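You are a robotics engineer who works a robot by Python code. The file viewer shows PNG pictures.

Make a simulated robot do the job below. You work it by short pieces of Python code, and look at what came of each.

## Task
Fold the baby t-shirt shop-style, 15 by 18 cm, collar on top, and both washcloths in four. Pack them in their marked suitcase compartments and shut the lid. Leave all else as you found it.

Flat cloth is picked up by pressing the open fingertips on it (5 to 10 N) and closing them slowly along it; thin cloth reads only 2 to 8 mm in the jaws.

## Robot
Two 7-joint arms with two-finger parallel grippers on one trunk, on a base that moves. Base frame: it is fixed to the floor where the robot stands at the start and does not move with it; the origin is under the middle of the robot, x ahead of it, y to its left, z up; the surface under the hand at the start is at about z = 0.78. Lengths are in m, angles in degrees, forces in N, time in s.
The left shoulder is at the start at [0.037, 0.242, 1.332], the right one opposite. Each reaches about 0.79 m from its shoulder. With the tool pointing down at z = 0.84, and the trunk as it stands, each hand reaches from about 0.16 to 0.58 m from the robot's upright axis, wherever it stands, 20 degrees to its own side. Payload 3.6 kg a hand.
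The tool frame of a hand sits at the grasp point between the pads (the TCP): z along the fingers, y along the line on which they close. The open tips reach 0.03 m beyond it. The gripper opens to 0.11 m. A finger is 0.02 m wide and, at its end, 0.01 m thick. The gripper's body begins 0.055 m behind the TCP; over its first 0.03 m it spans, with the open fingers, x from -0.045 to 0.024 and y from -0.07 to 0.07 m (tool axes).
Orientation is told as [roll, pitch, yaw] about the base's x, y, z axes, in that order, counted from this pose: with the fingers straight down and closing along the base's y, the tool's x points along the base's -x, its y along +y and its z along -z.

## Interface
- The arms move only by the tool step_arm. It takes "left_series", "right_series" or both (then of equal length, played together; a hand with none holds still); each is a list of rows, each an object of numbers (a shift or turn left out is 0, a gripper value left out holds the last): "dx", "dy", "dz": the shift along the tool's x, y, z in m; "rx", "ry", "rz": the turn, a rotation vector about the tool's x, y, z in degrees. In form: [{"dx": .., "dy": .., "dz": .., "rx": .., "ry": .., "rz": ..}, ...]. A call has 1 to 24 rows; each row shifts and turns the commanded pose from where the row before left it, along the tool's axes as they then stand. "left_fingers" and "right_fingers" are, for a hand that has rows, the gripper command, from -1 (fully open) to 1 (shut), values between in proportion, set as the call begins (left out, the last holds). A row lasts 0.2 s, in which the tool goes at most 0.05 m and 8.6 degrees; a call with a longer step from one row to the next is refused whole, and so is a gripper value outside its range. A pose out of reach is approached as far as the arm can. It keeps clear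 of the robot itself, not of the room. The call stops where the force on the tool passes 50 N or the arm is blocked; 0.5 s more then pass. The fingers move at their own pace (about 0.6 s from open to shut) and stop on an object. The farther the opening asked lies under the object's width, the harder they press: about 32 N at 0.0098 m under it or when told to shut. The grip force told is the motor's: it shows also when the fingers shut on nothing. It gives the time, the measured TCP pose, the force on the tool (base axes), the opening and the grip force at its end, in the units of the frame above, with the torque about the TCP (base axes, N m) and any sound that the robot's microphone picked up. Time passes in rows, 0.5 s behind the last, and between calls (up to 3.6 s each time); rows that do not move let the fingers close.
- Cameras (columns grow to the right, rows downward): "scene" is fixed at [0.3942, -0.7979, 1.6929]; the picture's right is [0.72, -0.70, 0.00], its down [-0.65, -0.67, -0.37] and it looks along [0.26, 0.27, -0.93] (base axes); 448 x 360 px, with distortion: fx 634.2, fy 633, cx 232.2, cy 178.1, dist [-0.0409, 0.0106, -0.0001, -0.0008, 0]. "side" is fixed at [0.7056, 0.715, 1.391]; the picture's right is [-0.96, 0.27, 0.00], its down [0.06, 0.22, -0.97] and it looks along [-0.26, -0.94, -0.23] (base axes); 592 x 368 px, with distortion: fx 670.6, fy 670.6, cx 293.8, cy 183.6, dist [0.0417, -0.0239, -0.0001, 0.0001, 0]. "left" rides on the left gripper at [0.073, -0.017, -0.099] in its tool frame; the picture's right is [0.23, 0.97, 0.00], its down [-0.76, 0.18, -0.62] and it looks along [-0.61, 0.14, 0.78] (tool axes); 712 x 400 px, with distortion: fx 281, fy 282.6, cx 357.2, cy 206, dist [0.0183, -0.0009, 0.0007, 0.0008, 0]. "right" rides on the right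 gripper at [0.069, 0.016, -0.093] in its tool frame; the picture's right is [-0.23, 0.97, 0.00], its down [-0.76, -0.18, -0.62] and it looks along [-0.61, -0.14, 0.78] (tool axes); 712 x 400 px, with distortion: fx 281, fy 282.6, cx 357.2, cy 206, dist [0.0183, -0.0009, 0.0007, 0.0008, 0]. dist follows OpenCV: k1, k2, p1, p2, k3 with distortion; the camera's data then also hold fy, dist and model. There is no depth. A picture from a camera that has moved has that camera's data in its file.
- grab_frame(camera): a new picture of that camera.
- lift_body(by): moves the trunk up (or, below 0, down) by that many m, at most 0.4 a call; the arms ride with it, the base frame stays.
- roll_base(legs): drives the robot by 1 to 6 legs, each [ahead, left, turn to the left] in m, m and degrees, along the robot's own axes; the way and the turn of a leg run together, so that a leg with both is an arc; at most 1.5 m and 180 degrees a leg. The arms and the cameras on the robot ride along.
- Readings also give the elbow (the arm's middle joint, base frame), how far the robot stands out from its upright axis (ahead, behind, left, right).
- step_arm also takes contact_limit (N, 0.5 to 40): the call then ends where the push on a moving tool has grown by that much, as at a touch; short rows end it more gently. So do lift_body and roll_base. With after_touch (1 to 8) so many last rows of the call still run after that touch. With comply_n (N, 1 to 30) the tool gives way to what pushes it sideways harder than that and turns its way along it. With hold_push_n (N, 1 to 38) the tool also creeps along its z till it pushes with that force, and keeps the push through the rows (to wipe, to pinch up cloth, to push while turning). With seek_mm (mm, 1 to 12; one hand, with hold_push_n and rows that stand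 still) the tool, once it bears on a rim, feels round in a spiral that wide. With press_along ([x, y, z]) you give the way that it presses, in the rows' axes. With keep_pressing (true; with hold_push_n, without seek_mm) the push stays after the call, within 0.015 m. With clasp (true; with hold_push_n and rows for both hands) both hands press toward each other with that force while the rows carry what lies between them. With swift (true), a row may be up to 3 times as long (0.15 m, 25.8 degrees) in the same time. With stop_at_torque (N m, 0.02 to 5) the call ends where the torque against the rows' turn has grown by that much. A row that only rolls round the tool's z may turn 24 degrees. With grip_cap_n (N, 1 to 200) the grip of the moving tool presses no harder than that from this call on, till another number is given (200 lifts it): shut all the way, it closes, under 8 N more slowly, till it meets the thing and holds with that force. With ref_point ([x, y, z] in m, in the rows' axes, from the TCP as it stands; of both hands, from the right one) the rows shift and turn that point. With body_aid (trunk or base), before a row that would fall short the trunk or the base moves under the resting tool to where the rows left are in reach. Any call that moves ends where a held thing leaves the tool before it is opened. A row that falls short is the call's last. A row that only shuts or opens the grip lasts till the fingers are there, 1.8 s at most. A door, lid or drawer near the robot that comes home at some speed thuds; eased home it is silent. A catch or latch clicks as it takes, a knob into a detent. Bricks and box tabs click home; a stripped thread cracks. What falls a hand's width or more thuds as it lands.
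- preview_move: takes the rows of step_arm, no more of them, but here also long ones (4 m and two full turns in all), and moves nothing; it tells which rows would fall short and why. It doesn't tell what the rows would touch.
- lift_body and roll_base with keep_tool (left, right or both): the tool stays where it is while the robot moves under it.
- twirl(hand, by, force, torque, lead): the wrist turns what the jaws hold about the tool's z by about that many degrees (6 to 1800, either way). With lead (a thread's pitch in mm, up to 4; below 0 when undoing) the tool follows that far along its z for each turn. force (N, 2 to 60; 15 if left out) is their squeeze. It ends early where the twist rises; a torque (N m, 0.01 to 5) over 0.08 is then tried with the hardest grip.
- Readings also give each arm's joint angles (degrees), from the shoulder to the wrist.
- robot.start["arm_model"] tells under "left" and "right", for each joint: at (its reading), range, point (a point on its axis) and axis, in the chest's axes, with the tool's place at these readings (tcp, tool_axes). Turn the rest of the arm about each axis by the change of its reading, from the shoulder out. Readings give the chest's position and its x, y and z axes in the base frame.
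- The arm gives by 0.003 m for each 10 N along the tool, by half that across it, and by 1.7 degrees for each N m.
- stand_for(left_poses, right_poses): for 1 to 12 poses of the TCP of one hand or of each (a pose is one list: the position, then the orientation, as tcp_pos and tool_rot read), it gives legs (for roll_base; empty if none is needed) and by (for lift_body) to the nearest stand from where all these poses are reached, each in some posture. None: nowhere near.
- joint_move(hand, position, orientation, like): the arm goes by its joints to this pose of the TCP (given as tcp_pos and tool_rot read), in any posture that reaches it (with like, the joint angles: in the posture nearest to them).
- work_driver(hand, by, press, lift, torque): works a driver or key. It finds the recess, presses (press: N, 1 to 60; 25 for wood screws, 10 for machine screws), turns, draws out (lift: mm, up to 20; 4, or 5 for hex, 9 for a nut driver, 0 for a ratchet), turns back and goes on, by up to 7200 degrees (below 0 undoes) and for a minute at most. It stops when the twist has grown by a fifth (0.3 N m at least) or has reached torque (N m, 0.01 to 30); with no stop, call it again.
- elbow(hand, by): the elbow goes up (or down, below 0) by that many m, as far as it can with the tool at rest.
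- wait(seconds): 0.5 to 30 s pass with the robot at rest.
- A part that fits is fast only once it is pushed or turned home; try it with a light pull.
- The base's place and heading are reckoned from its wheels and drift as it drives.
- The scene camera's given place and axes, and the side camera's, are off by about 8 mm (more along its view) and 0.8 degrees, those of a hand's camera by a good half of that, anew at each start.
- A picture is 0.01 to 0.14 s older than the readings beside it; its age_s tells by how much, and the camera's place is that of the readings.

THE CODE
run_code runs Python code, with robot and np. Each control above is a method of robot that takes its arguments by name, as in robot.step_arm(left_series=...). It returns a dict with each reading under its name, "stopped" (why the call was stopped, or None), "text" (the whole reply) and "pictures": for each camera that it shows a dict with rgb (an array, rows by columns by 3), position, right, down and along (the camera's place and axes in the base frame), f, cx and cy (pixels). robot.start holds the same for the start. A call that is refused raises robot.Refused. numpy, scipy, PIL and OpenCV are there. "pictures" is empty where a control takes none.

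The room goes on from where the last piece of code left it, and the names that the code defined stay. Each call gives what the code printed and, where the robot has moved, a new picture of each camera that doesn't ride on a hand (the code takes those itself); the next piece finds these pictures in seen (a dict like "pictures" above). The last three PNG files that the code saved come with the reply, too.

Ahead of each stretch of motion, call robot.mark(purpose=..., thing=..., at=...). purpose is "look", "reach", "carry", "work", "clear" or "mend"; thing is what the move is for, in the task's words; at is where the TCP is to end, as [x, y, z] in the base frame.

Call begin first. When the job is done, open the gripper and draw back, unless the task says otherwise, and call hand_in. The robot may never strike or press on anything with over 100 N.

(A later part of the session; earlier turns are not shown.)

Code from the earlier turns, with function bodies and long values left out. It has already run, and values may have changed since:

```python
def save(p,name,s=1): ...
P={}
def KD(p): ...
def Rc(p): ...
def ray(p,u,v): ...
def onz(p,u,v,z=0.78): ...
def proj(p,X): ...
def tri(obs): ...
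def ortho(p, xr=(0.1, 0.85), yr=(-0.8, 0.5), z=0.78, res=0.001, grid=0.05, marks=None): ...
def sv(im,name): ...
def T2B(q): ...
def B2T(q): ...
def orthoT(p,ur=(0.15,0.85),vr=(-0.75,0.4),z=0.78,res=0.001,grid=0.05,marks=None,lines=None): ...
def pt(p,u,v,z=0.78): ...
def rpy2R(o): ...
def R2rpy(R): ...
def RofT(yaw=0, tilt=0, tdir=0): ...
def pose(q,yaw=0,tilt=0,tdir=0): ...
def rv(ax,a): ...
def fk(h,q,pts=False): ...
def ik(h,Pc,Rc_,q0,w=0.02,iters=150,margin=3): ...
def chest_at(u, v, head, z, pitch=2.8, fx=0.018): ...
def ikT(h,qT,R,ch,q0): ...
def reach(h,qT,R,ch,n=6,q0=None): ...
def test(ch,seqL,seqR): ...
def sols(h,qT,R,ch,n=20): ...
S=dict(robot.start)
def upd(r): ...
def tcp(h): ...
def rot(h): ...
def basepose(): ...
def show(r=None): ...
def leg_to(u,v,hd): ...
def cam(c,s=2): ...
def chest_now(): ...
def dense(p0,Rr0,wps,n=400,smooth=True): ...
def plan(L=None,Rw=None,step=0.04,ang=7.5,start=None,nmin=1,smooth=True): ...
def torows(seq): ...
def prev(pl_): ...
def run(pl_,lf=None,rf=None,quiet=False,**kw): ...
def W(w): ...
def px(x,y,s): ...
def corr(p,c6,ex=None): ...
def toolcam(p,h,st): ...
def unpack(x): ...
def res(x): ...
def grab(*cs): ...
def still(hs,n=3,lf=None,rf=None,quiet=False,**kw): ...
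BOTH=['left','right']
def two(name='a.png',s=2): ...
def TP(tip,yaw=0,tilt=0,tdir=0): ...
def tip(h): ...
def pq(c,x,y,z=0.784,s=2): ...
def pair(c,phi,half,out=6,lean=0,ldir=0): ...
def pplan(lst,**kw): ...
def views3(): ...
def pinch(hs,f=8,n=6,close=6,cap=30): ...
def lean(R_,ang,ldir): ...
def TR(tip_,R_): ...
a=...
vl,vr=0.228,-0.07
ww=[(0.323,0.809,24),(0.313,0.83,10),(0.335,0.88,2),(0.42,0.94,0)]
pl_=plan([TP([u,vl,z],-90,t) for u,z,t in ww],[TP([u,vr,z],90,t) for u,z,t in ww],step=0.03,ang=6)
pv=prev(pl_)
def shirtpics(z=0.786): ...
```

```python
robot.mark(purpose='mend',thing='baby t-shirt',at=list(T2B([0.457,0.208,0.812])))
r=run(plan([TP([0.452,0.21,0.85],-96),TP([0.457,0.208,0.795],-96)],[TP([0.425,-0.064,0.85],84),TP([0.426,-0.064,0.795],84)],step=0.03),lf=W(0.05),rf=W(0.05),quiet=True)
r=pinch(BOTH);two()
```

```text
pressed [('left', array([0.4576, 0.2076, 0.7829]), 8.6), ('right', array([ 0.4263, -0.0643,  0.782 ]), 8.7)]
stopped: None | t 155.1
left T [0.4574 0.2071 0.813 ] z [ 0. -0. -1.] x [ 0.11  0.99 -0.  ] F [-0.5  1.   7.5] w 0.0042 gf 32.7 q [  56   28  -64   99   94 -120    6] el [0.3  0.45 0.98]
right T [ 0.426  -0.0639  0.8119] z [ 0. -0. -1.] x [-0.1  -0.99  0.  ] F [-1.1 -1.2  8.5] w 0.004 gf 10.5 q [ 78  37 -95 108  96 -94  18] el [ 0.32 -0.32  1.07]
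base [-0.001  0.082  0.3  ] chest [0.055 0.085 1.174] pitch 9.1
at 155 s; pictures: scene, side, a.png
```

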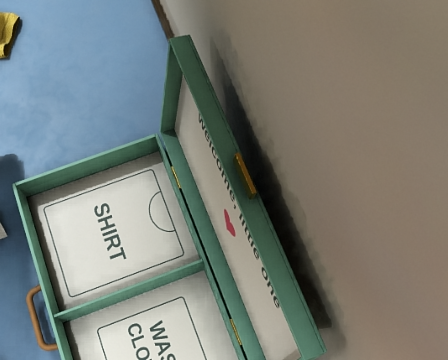

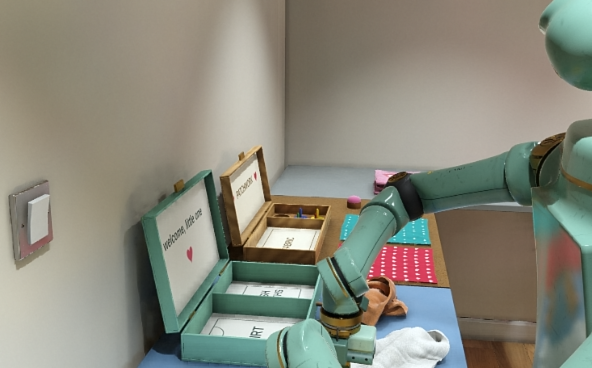

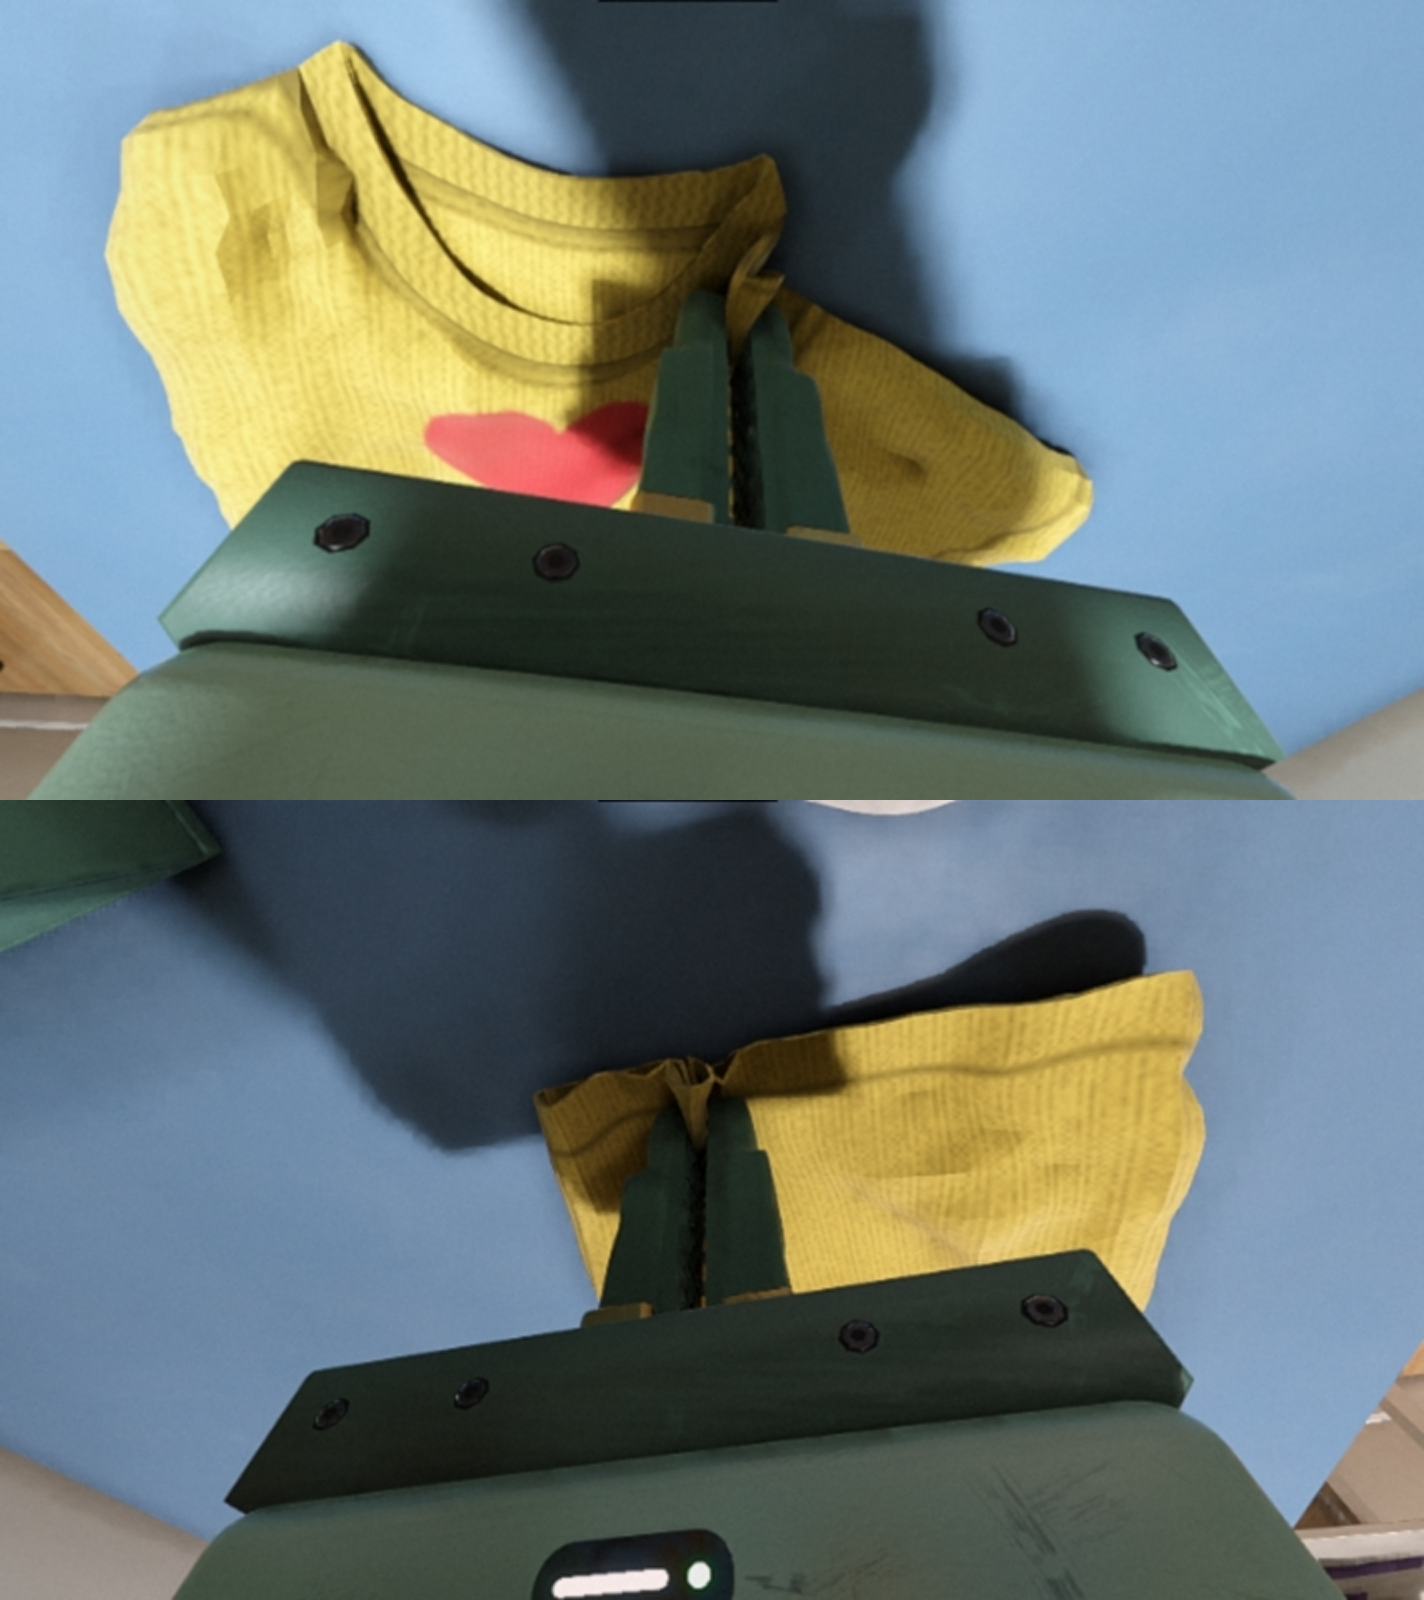

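```python
vl,vr=0.218,-0.066
Lw=[TP([0.445,0.208,0.84],-96),TP([0.39,0.212,0.95],-93,5,180),TP([0.32,0.216,1.04],-90,15,180),TP([0.265,vl,1.08],-90,22,180)]
Rw=[TP([0.417,-0.065,0.84],84),TP([0.375,-0.066,0.95],87,5,180),TP([0.318,vr,1.04],90,15,180),TP([0.265,vr,1.08],90,22,180)]
pl_=plan(Lw,Rw,step=0.028);pv=prev(pl_)
if 'every row' in pv['text']:
    r=run(pl_);two();grab('side');sv(cam('side',2),'b.png')
```

```text
preview 13 rows: left hand would fall short: row 13 (row 13: joint 5 at its end (1 is at the shoulder); short by 0.027 m and 3.0 degrees; another posture of the arm reaches the last pose; with body_aid the robot looks for a place from which the rows are in reach)
right hand would fall short: row 13 (row 13: joint 5 at its end (1 is at the shoulder); short by 0.029 m and 3.0 degrees; another posture of the arm reaches the last pose; with body_aid the robot looks for a place from which the rows are in reach)
at 155 s; pictures: scene, side
```

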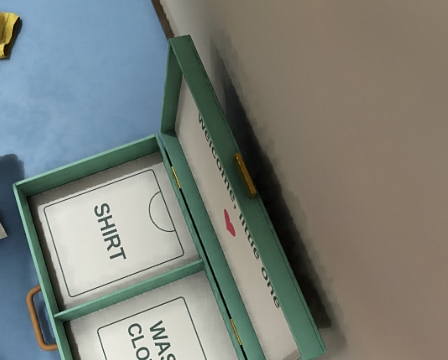

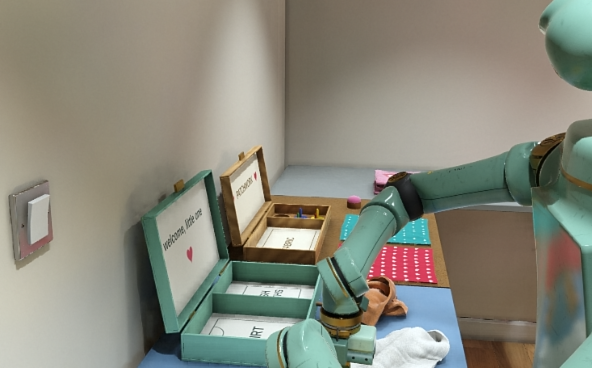

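```python
for ue,ze,le in [(0.27,1.07,14),(0.275,1.07,10),(0.285,1.07,8),(0.3,1.07,4)]:
    Lw=[TP([0.445,0.208,0.84],-96),TP([0.39,0.212,0.95],-93,le*0.3,180),TP([0.325,0.216,1.035],-90,le*0.7,180),TP([ue,vl,ze],-90,le,180)]
    Rw=[TP([0.417,-0.065,0.84],84),TP([0.375,-0.066,0.95],87,le*0.3,180),TP([0.322,vr,1.035],90,le*0.7,180),TP([ue,vr,ze],90,le,180)]
    pl_=plan(Lw,Rw,step=0.028);pv=prev(pl_)
    if 'every row' in pv['text']:
        print(ue,ze,le);r=run(pl_);two();grab('side');sv(cam('side',2),'b.png');break
```

```text
preview 13 rows: every row is in reach
0.27 1.07 14
stopped: None | t 158.9
left T [0.2761 0.217  1.0957] z [-0.24  0.   -0.97] x [-0.    1.    0.01] F [ 0.2 -1.1 -0.2] w 0.0042 gf 31.7 q [ 114   40  -80  134  164 -116   46] el [0.33 0.5  1.24]
right T [ 0.2772 -0.0658  1.0962] z [-0.24 -0.   -0.97] x [-0. -1.  0.] F [ 0.2  1.2 -0.1] w 0.0038 gf 10.2 q [ 123   44  -89  135  163 -110   36] el [ 0.3  -0.35  1.27]
base [-0.001  0.082  0.3  ] chest [0.056 0.084 1.173] pitch 9.2
at 160 s; pictures: scene, side, a.png, b.png
```

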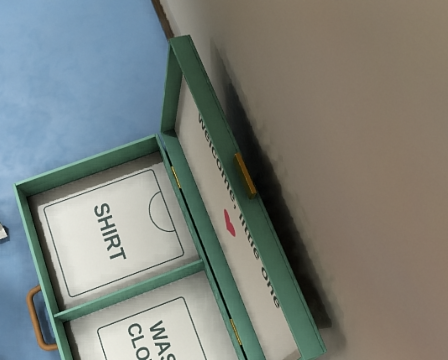

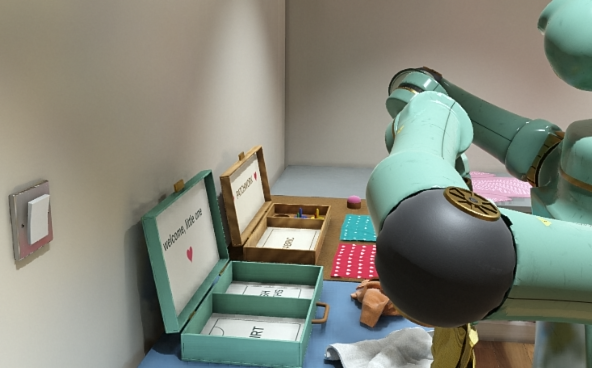

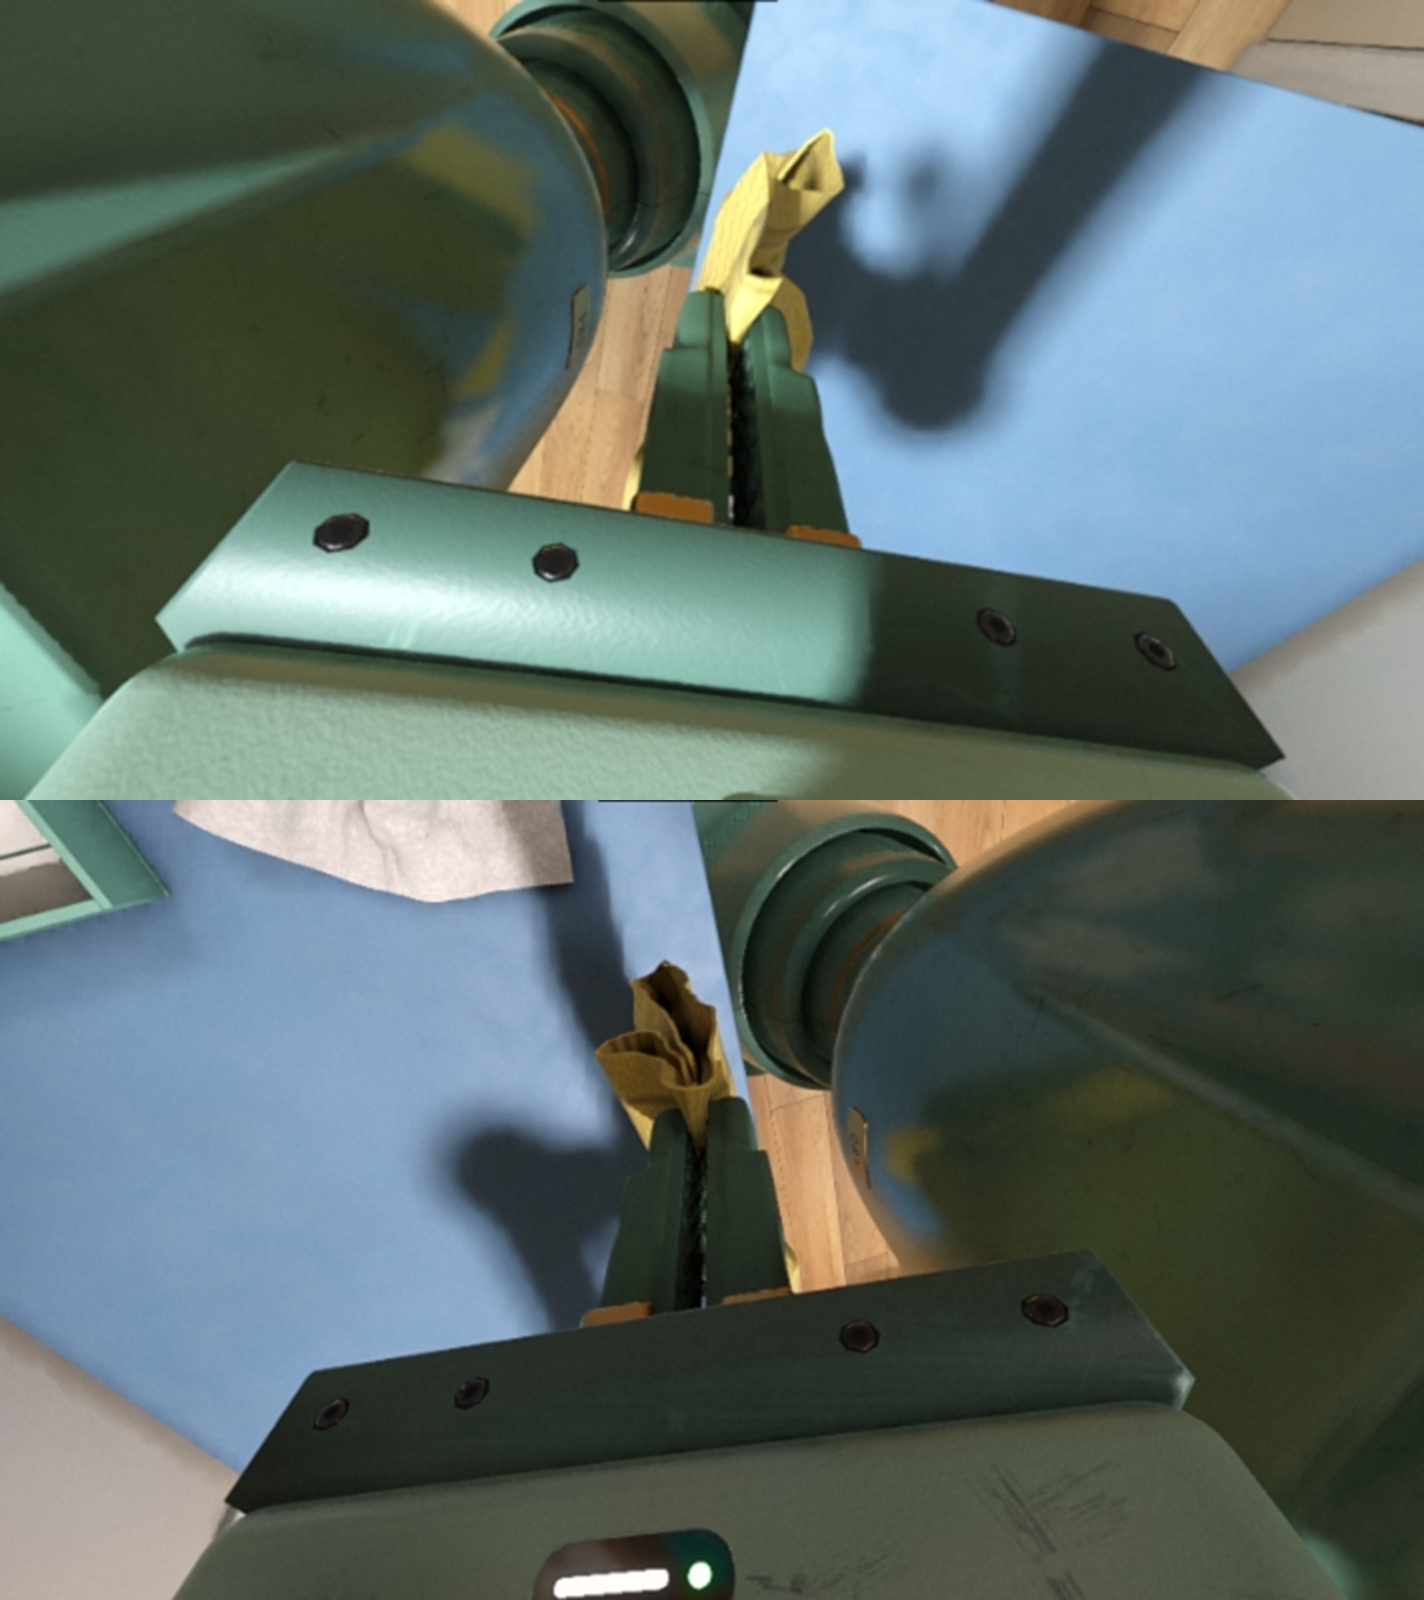

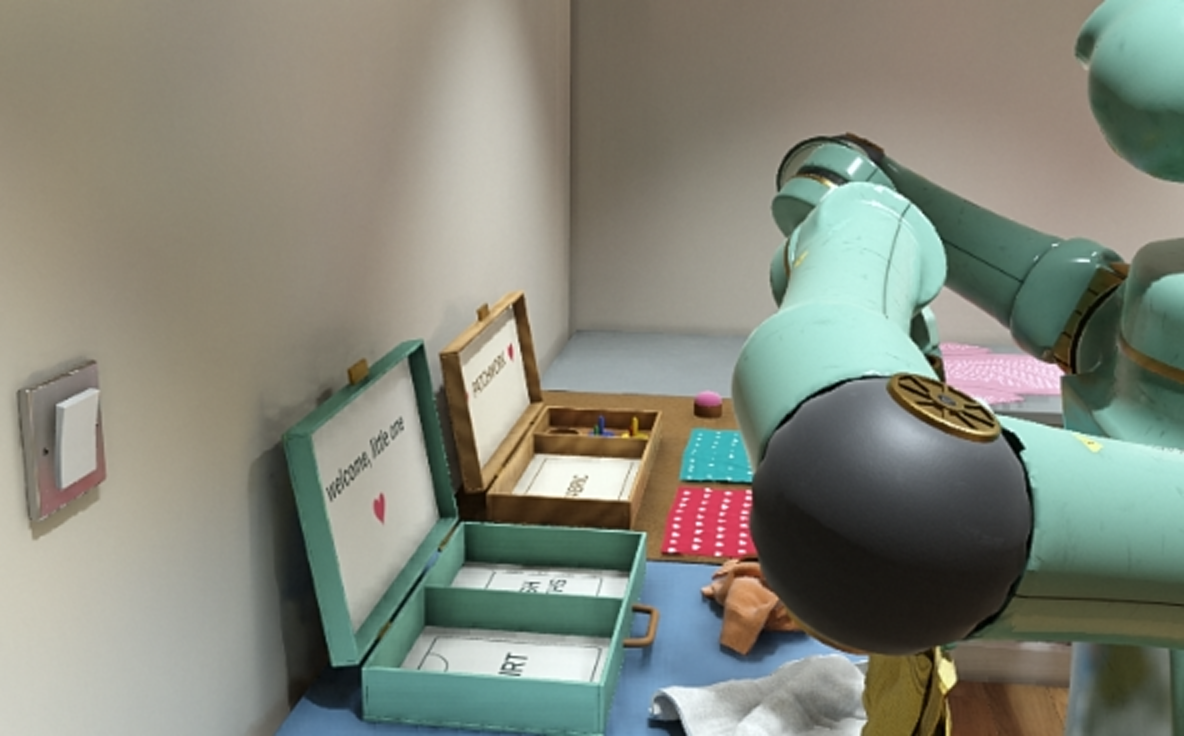

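```python
vl,vr=0.216,-0.063
a=[(0.265,1.04,14),(0.32,0.975,20),(0.39,0.903,26),(0.455,0.838,29),(0.495,0.813,30),(0.52,0.805,30)]
pl_=plan([TP([u,vl,z],-90,t,180) for u,z,t in a],[TP([u,vr,z-0.002],90,t,180) for u,z,t in a],step=0.02,ang=6);pv=prev(pl_)
if 'every row' in pv['text']:
    r=run(pl_);two()
```

```text
preview 20 rows: every row is in reach
stopped: None | t 165.4
left T [0.5346 0.2161 0.8297] z [-0.5  -0.   -0.86] x [-0.  1. -0.] F [ 0.1 -0.2 -0.2] w 0.0042 gf 32.1 q [  80    6  -83   34  136 -130  -14] el [0.37 0.33 1.07]
right T [ 0.5348 -0.0627  0.827 ] z [-0.5   0.   -0.86] x [-0. -1.  0.] F [ 0.2  0.1 -0.1] w 0.0038 gf 9.5 q [  83    7  -94   34  143 -124  -19] el [ 0.37 -0.17  1.08]
base [-0.001  0.082  0.3  ] chest [0.057 0.085 1.173] pitch 9.2
at 165 s; pictures: scene, side, a.png
```

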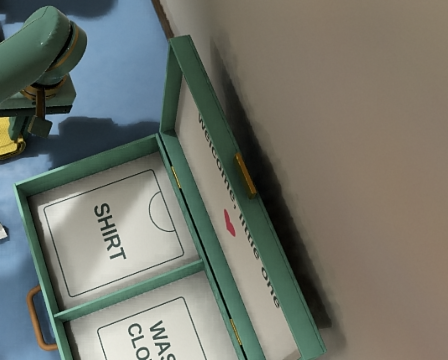

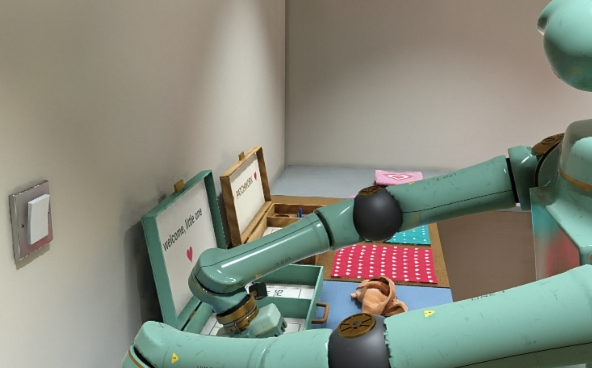

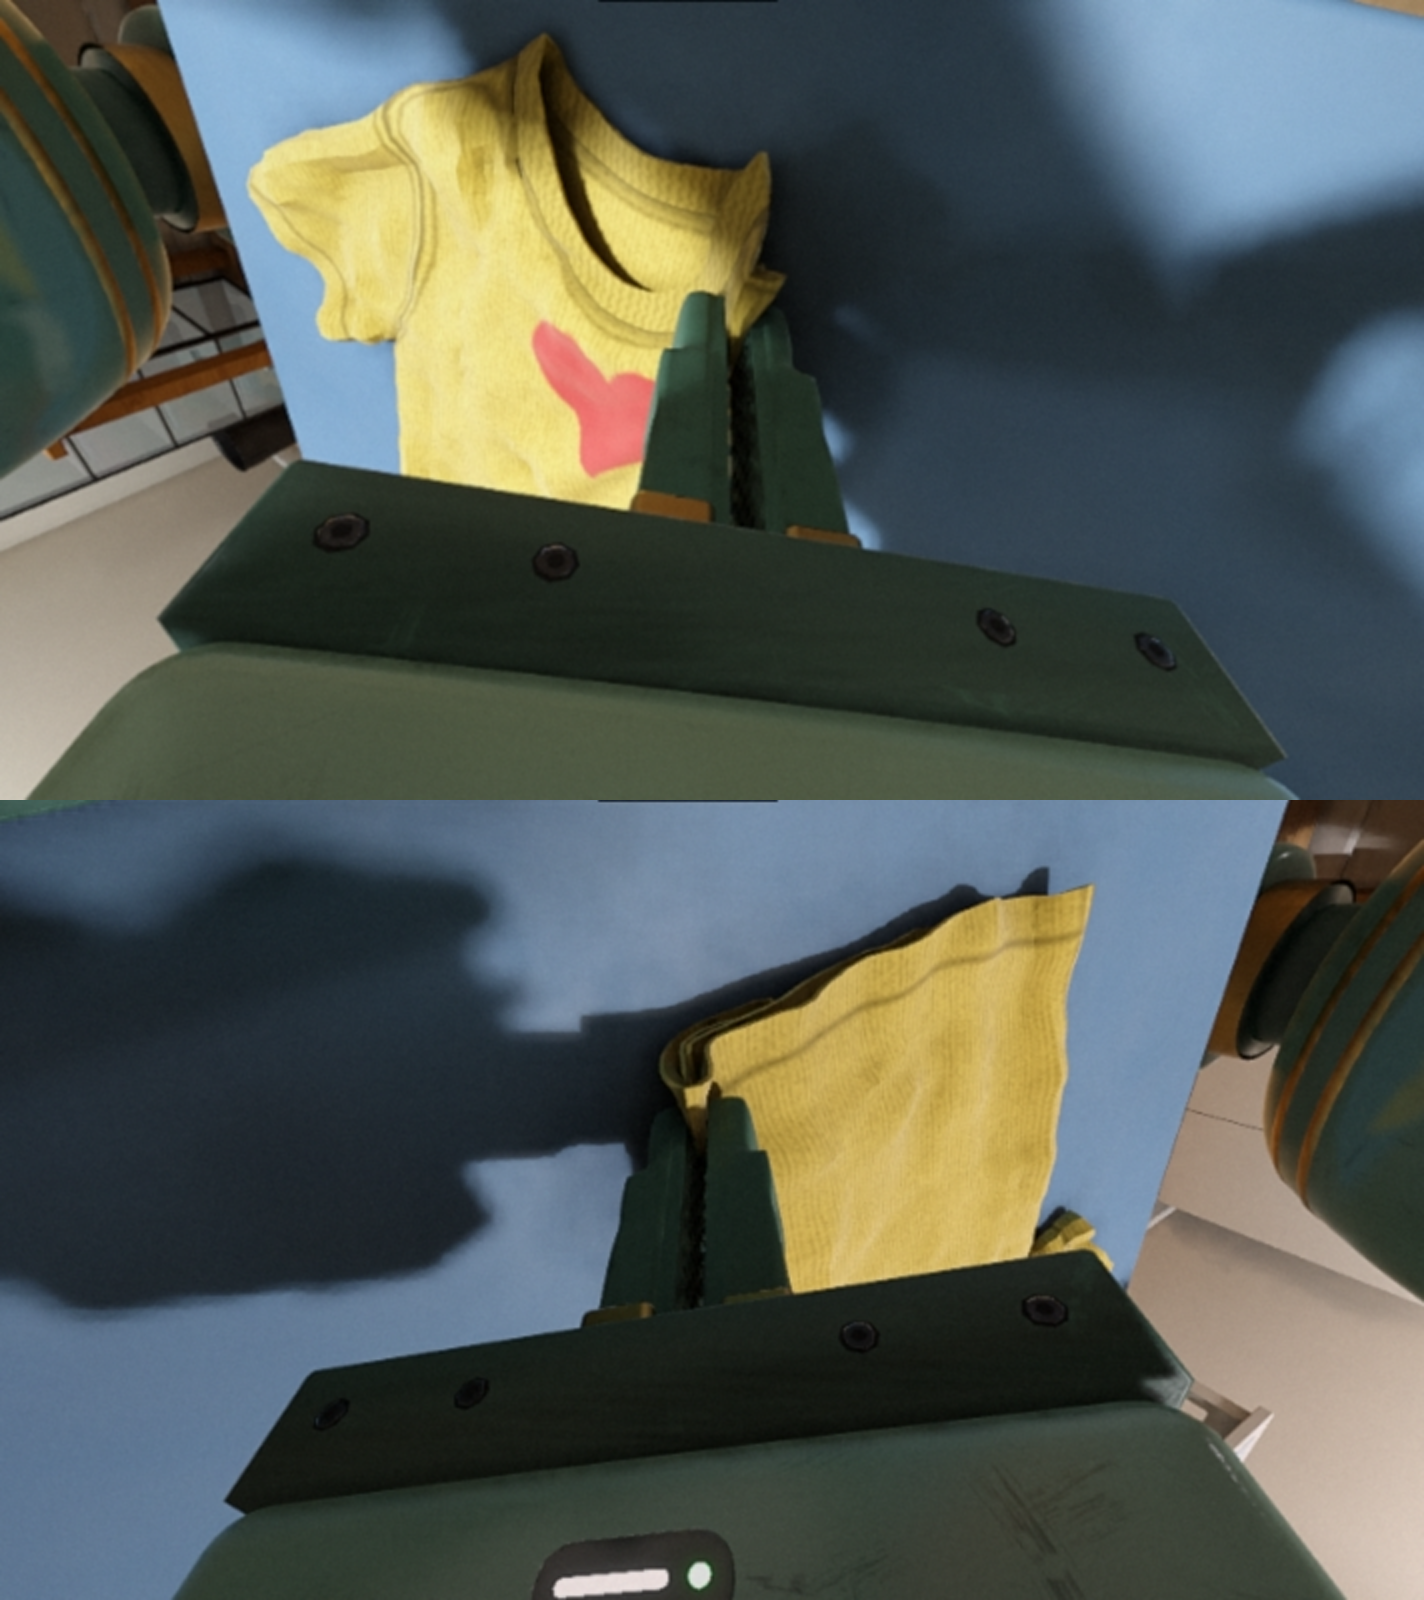

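```python
ww=[(0.535,0.813,23),(0.545,0.838,12),(0.51,0.90,2),(0.45,0.94,0)]
pl_=plan([TP([u,vl,z],-90,t,180) for u,z,t in ww],[TP([u,vr,z],90,t,180) for u,z,t in ww],step=0.03,ang=6);pv=prev(pl_)
if 'every row' in pv['text']:
    robot.mark(purpose='clear',thing='baby t-shirt',at=list(T2B([0.45,vl,0.97])))
    r=still(BOTH,1,lf=W(0.04),rf=W(0.04),quiet=True)
    r=run(pl_);shirtpics(0.788)
```

```text
preview 9 rows: every row is in reach
stopped: None | t 168.6
left T [0.4497 0.2165 0.9696] z [-0.  0. -1.] x [-0.  1.  0.] F [0.4 0.2 0.1] w 0.0402 gf 0.0 q [  94   36  -85  111  124 -114   22] el [0.35 0.49 1.15]
right T [ 0.4502 -0.0632  0.9702] z [-0. -0. -1.] x [-0. -1.  0.] F [ 0.3  0.3 -0.1] w 0.0398 gf 0.1 q [ 102   38  -95  112  124 -104   16] el [ 0.34 -0.33  1.18]
base [-0.001  0.082  0.3  ] chest [0.057 0.085 1.173] pitch 9.3
at 169 s; pictures: scene, side, b.png, a.png
```

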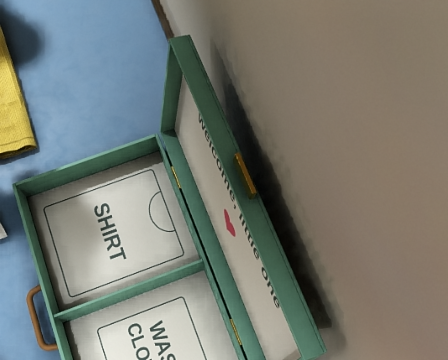

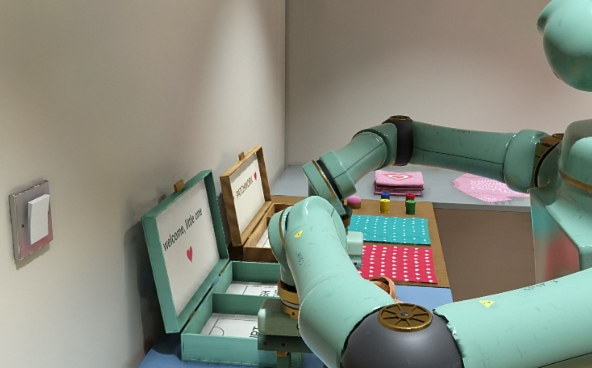

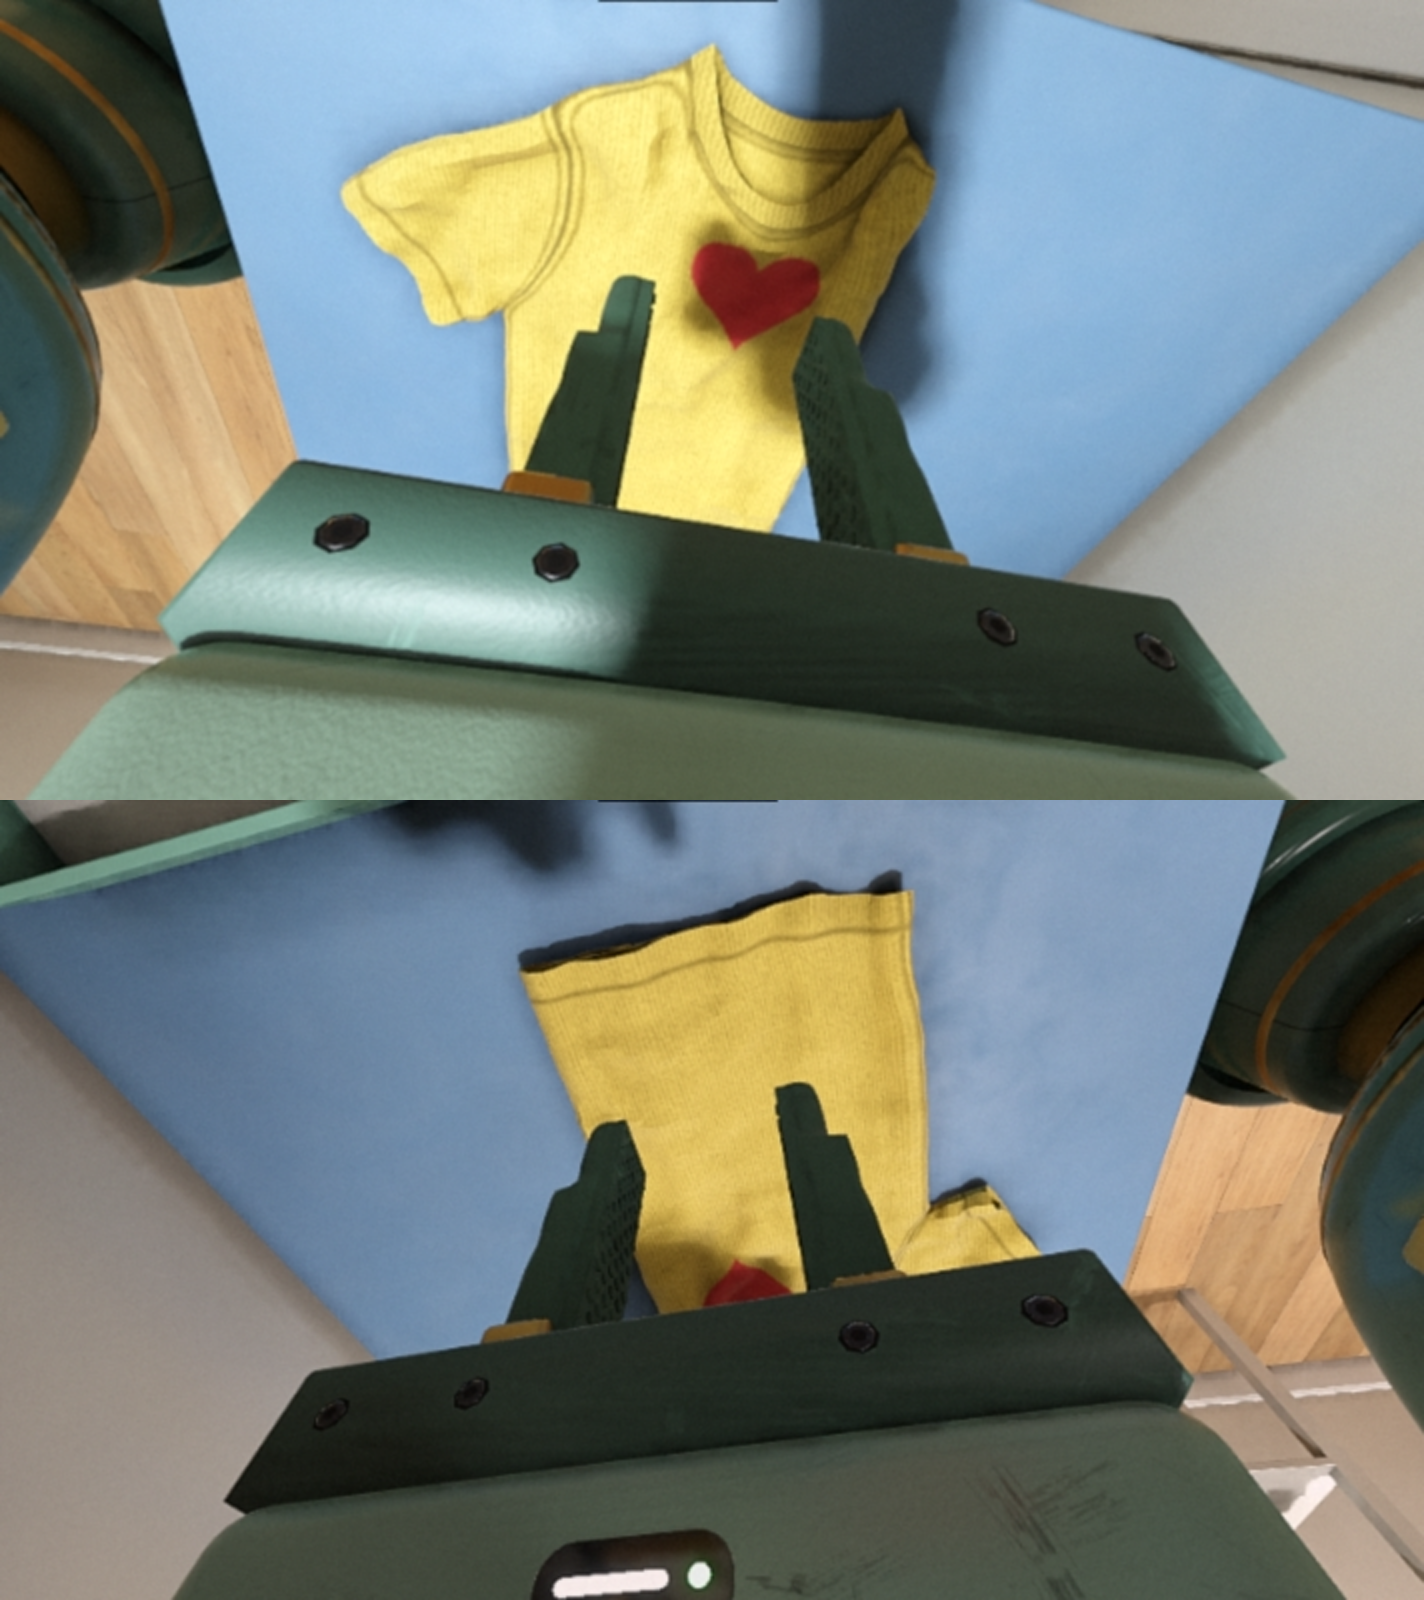

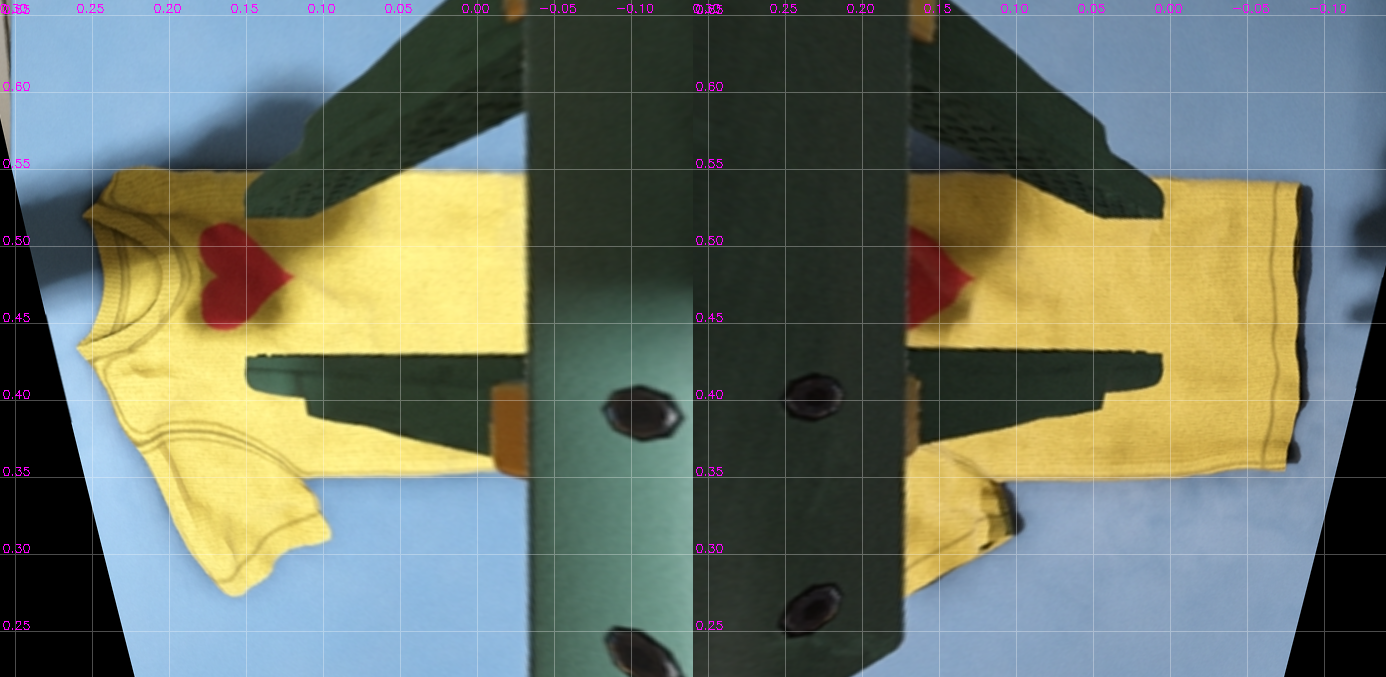

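```python
vl,vr=0.217,-0.062
robot.mark(purpose='work',thing='baby t-shirt',at=list(T2B([0.411,vl,0.812])))
r=run(plan([TP([0.416,vl,0.85],-90),TP([0.411,vl,0.795],-90)],[TP([0.412,vr,0.85],90),TP([0.407,vr,0.795],90)],step=0.03),lf=W(0.048),rf=W(0.048),quiet=True)
r=pinch(BOTH);two('b.png')
if min(S['left_grip_width'],S['right_grip_width'])>0.003:
    up=[(0.42,0.822),(0.45,0.868),(0.49,0.902),(0.535,0.915)]
    pl_=plan([TP([u,vl,z],-90) for u,z in up],[TP([u-0.004,vr-0.001,z],90) for u,z in up],step=0.02);pv=prev(pl_)
    if 'every row' in pv['text']:
        r=run(pl_);two()
```

```text
pressed [('left', array([0.4125, 0.2163, 0.7832]), 7.7), ('right', array([ 0.4067, -0.0616,  0.7819]), 7.8)]
stopped: None | t 175.3
left T [0.4123 0.2162 0.8133] z [ 0.01 -0.   -1.  ] x [ 0.  1. -0.] F [0.3 1.  8.3] w 0.0042 gf 32.4 q [  71   36  -88  111   94 -101   17] el [0.31 0.49 1.04]
right T [ 0.4066 -0.0613  0.8119] z [ 0.  0. -1.] x [ 0. -1.  0.] F [-1.2 -0.7  7.2] w 0.0036 gf 32.7 q [  80   38 -100  112   95  -91   15] el [ 0.32 -0.33  1.08]
base [-0.001  0.082  0.3  ] chest [0.055 0.085 1.174] pitch 9.2
preview 10 rows: every row is in reach
stopped: None | t 177.8
left T [0.5355 0.2167 0.9414] z [-0.  0. -1.] x [0.01 1.   0.  ] F [ 0.5  0.2 -0.1] w 0.0042 gf 32.7 q [  89   28  -83   88  118 -113    6] el [0.36 0.45 1.12]
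right T [ 0.5306 -0.0635  0.9421] z [ 0.01  0.   -1.  ] x [-0. -1. -0.] F [-0.   0.8  0. ] w 0.0036 gf 32.4 q [  96   31  -93   90  120 -103    1] el [ 0.36 -0.29  1.15]
base [-0.001  0.082  0.3  ] chest [0.057 0.085 1.174] pitch 9.2
at 178 s; pictures: scene, side, b.png, a.png
```

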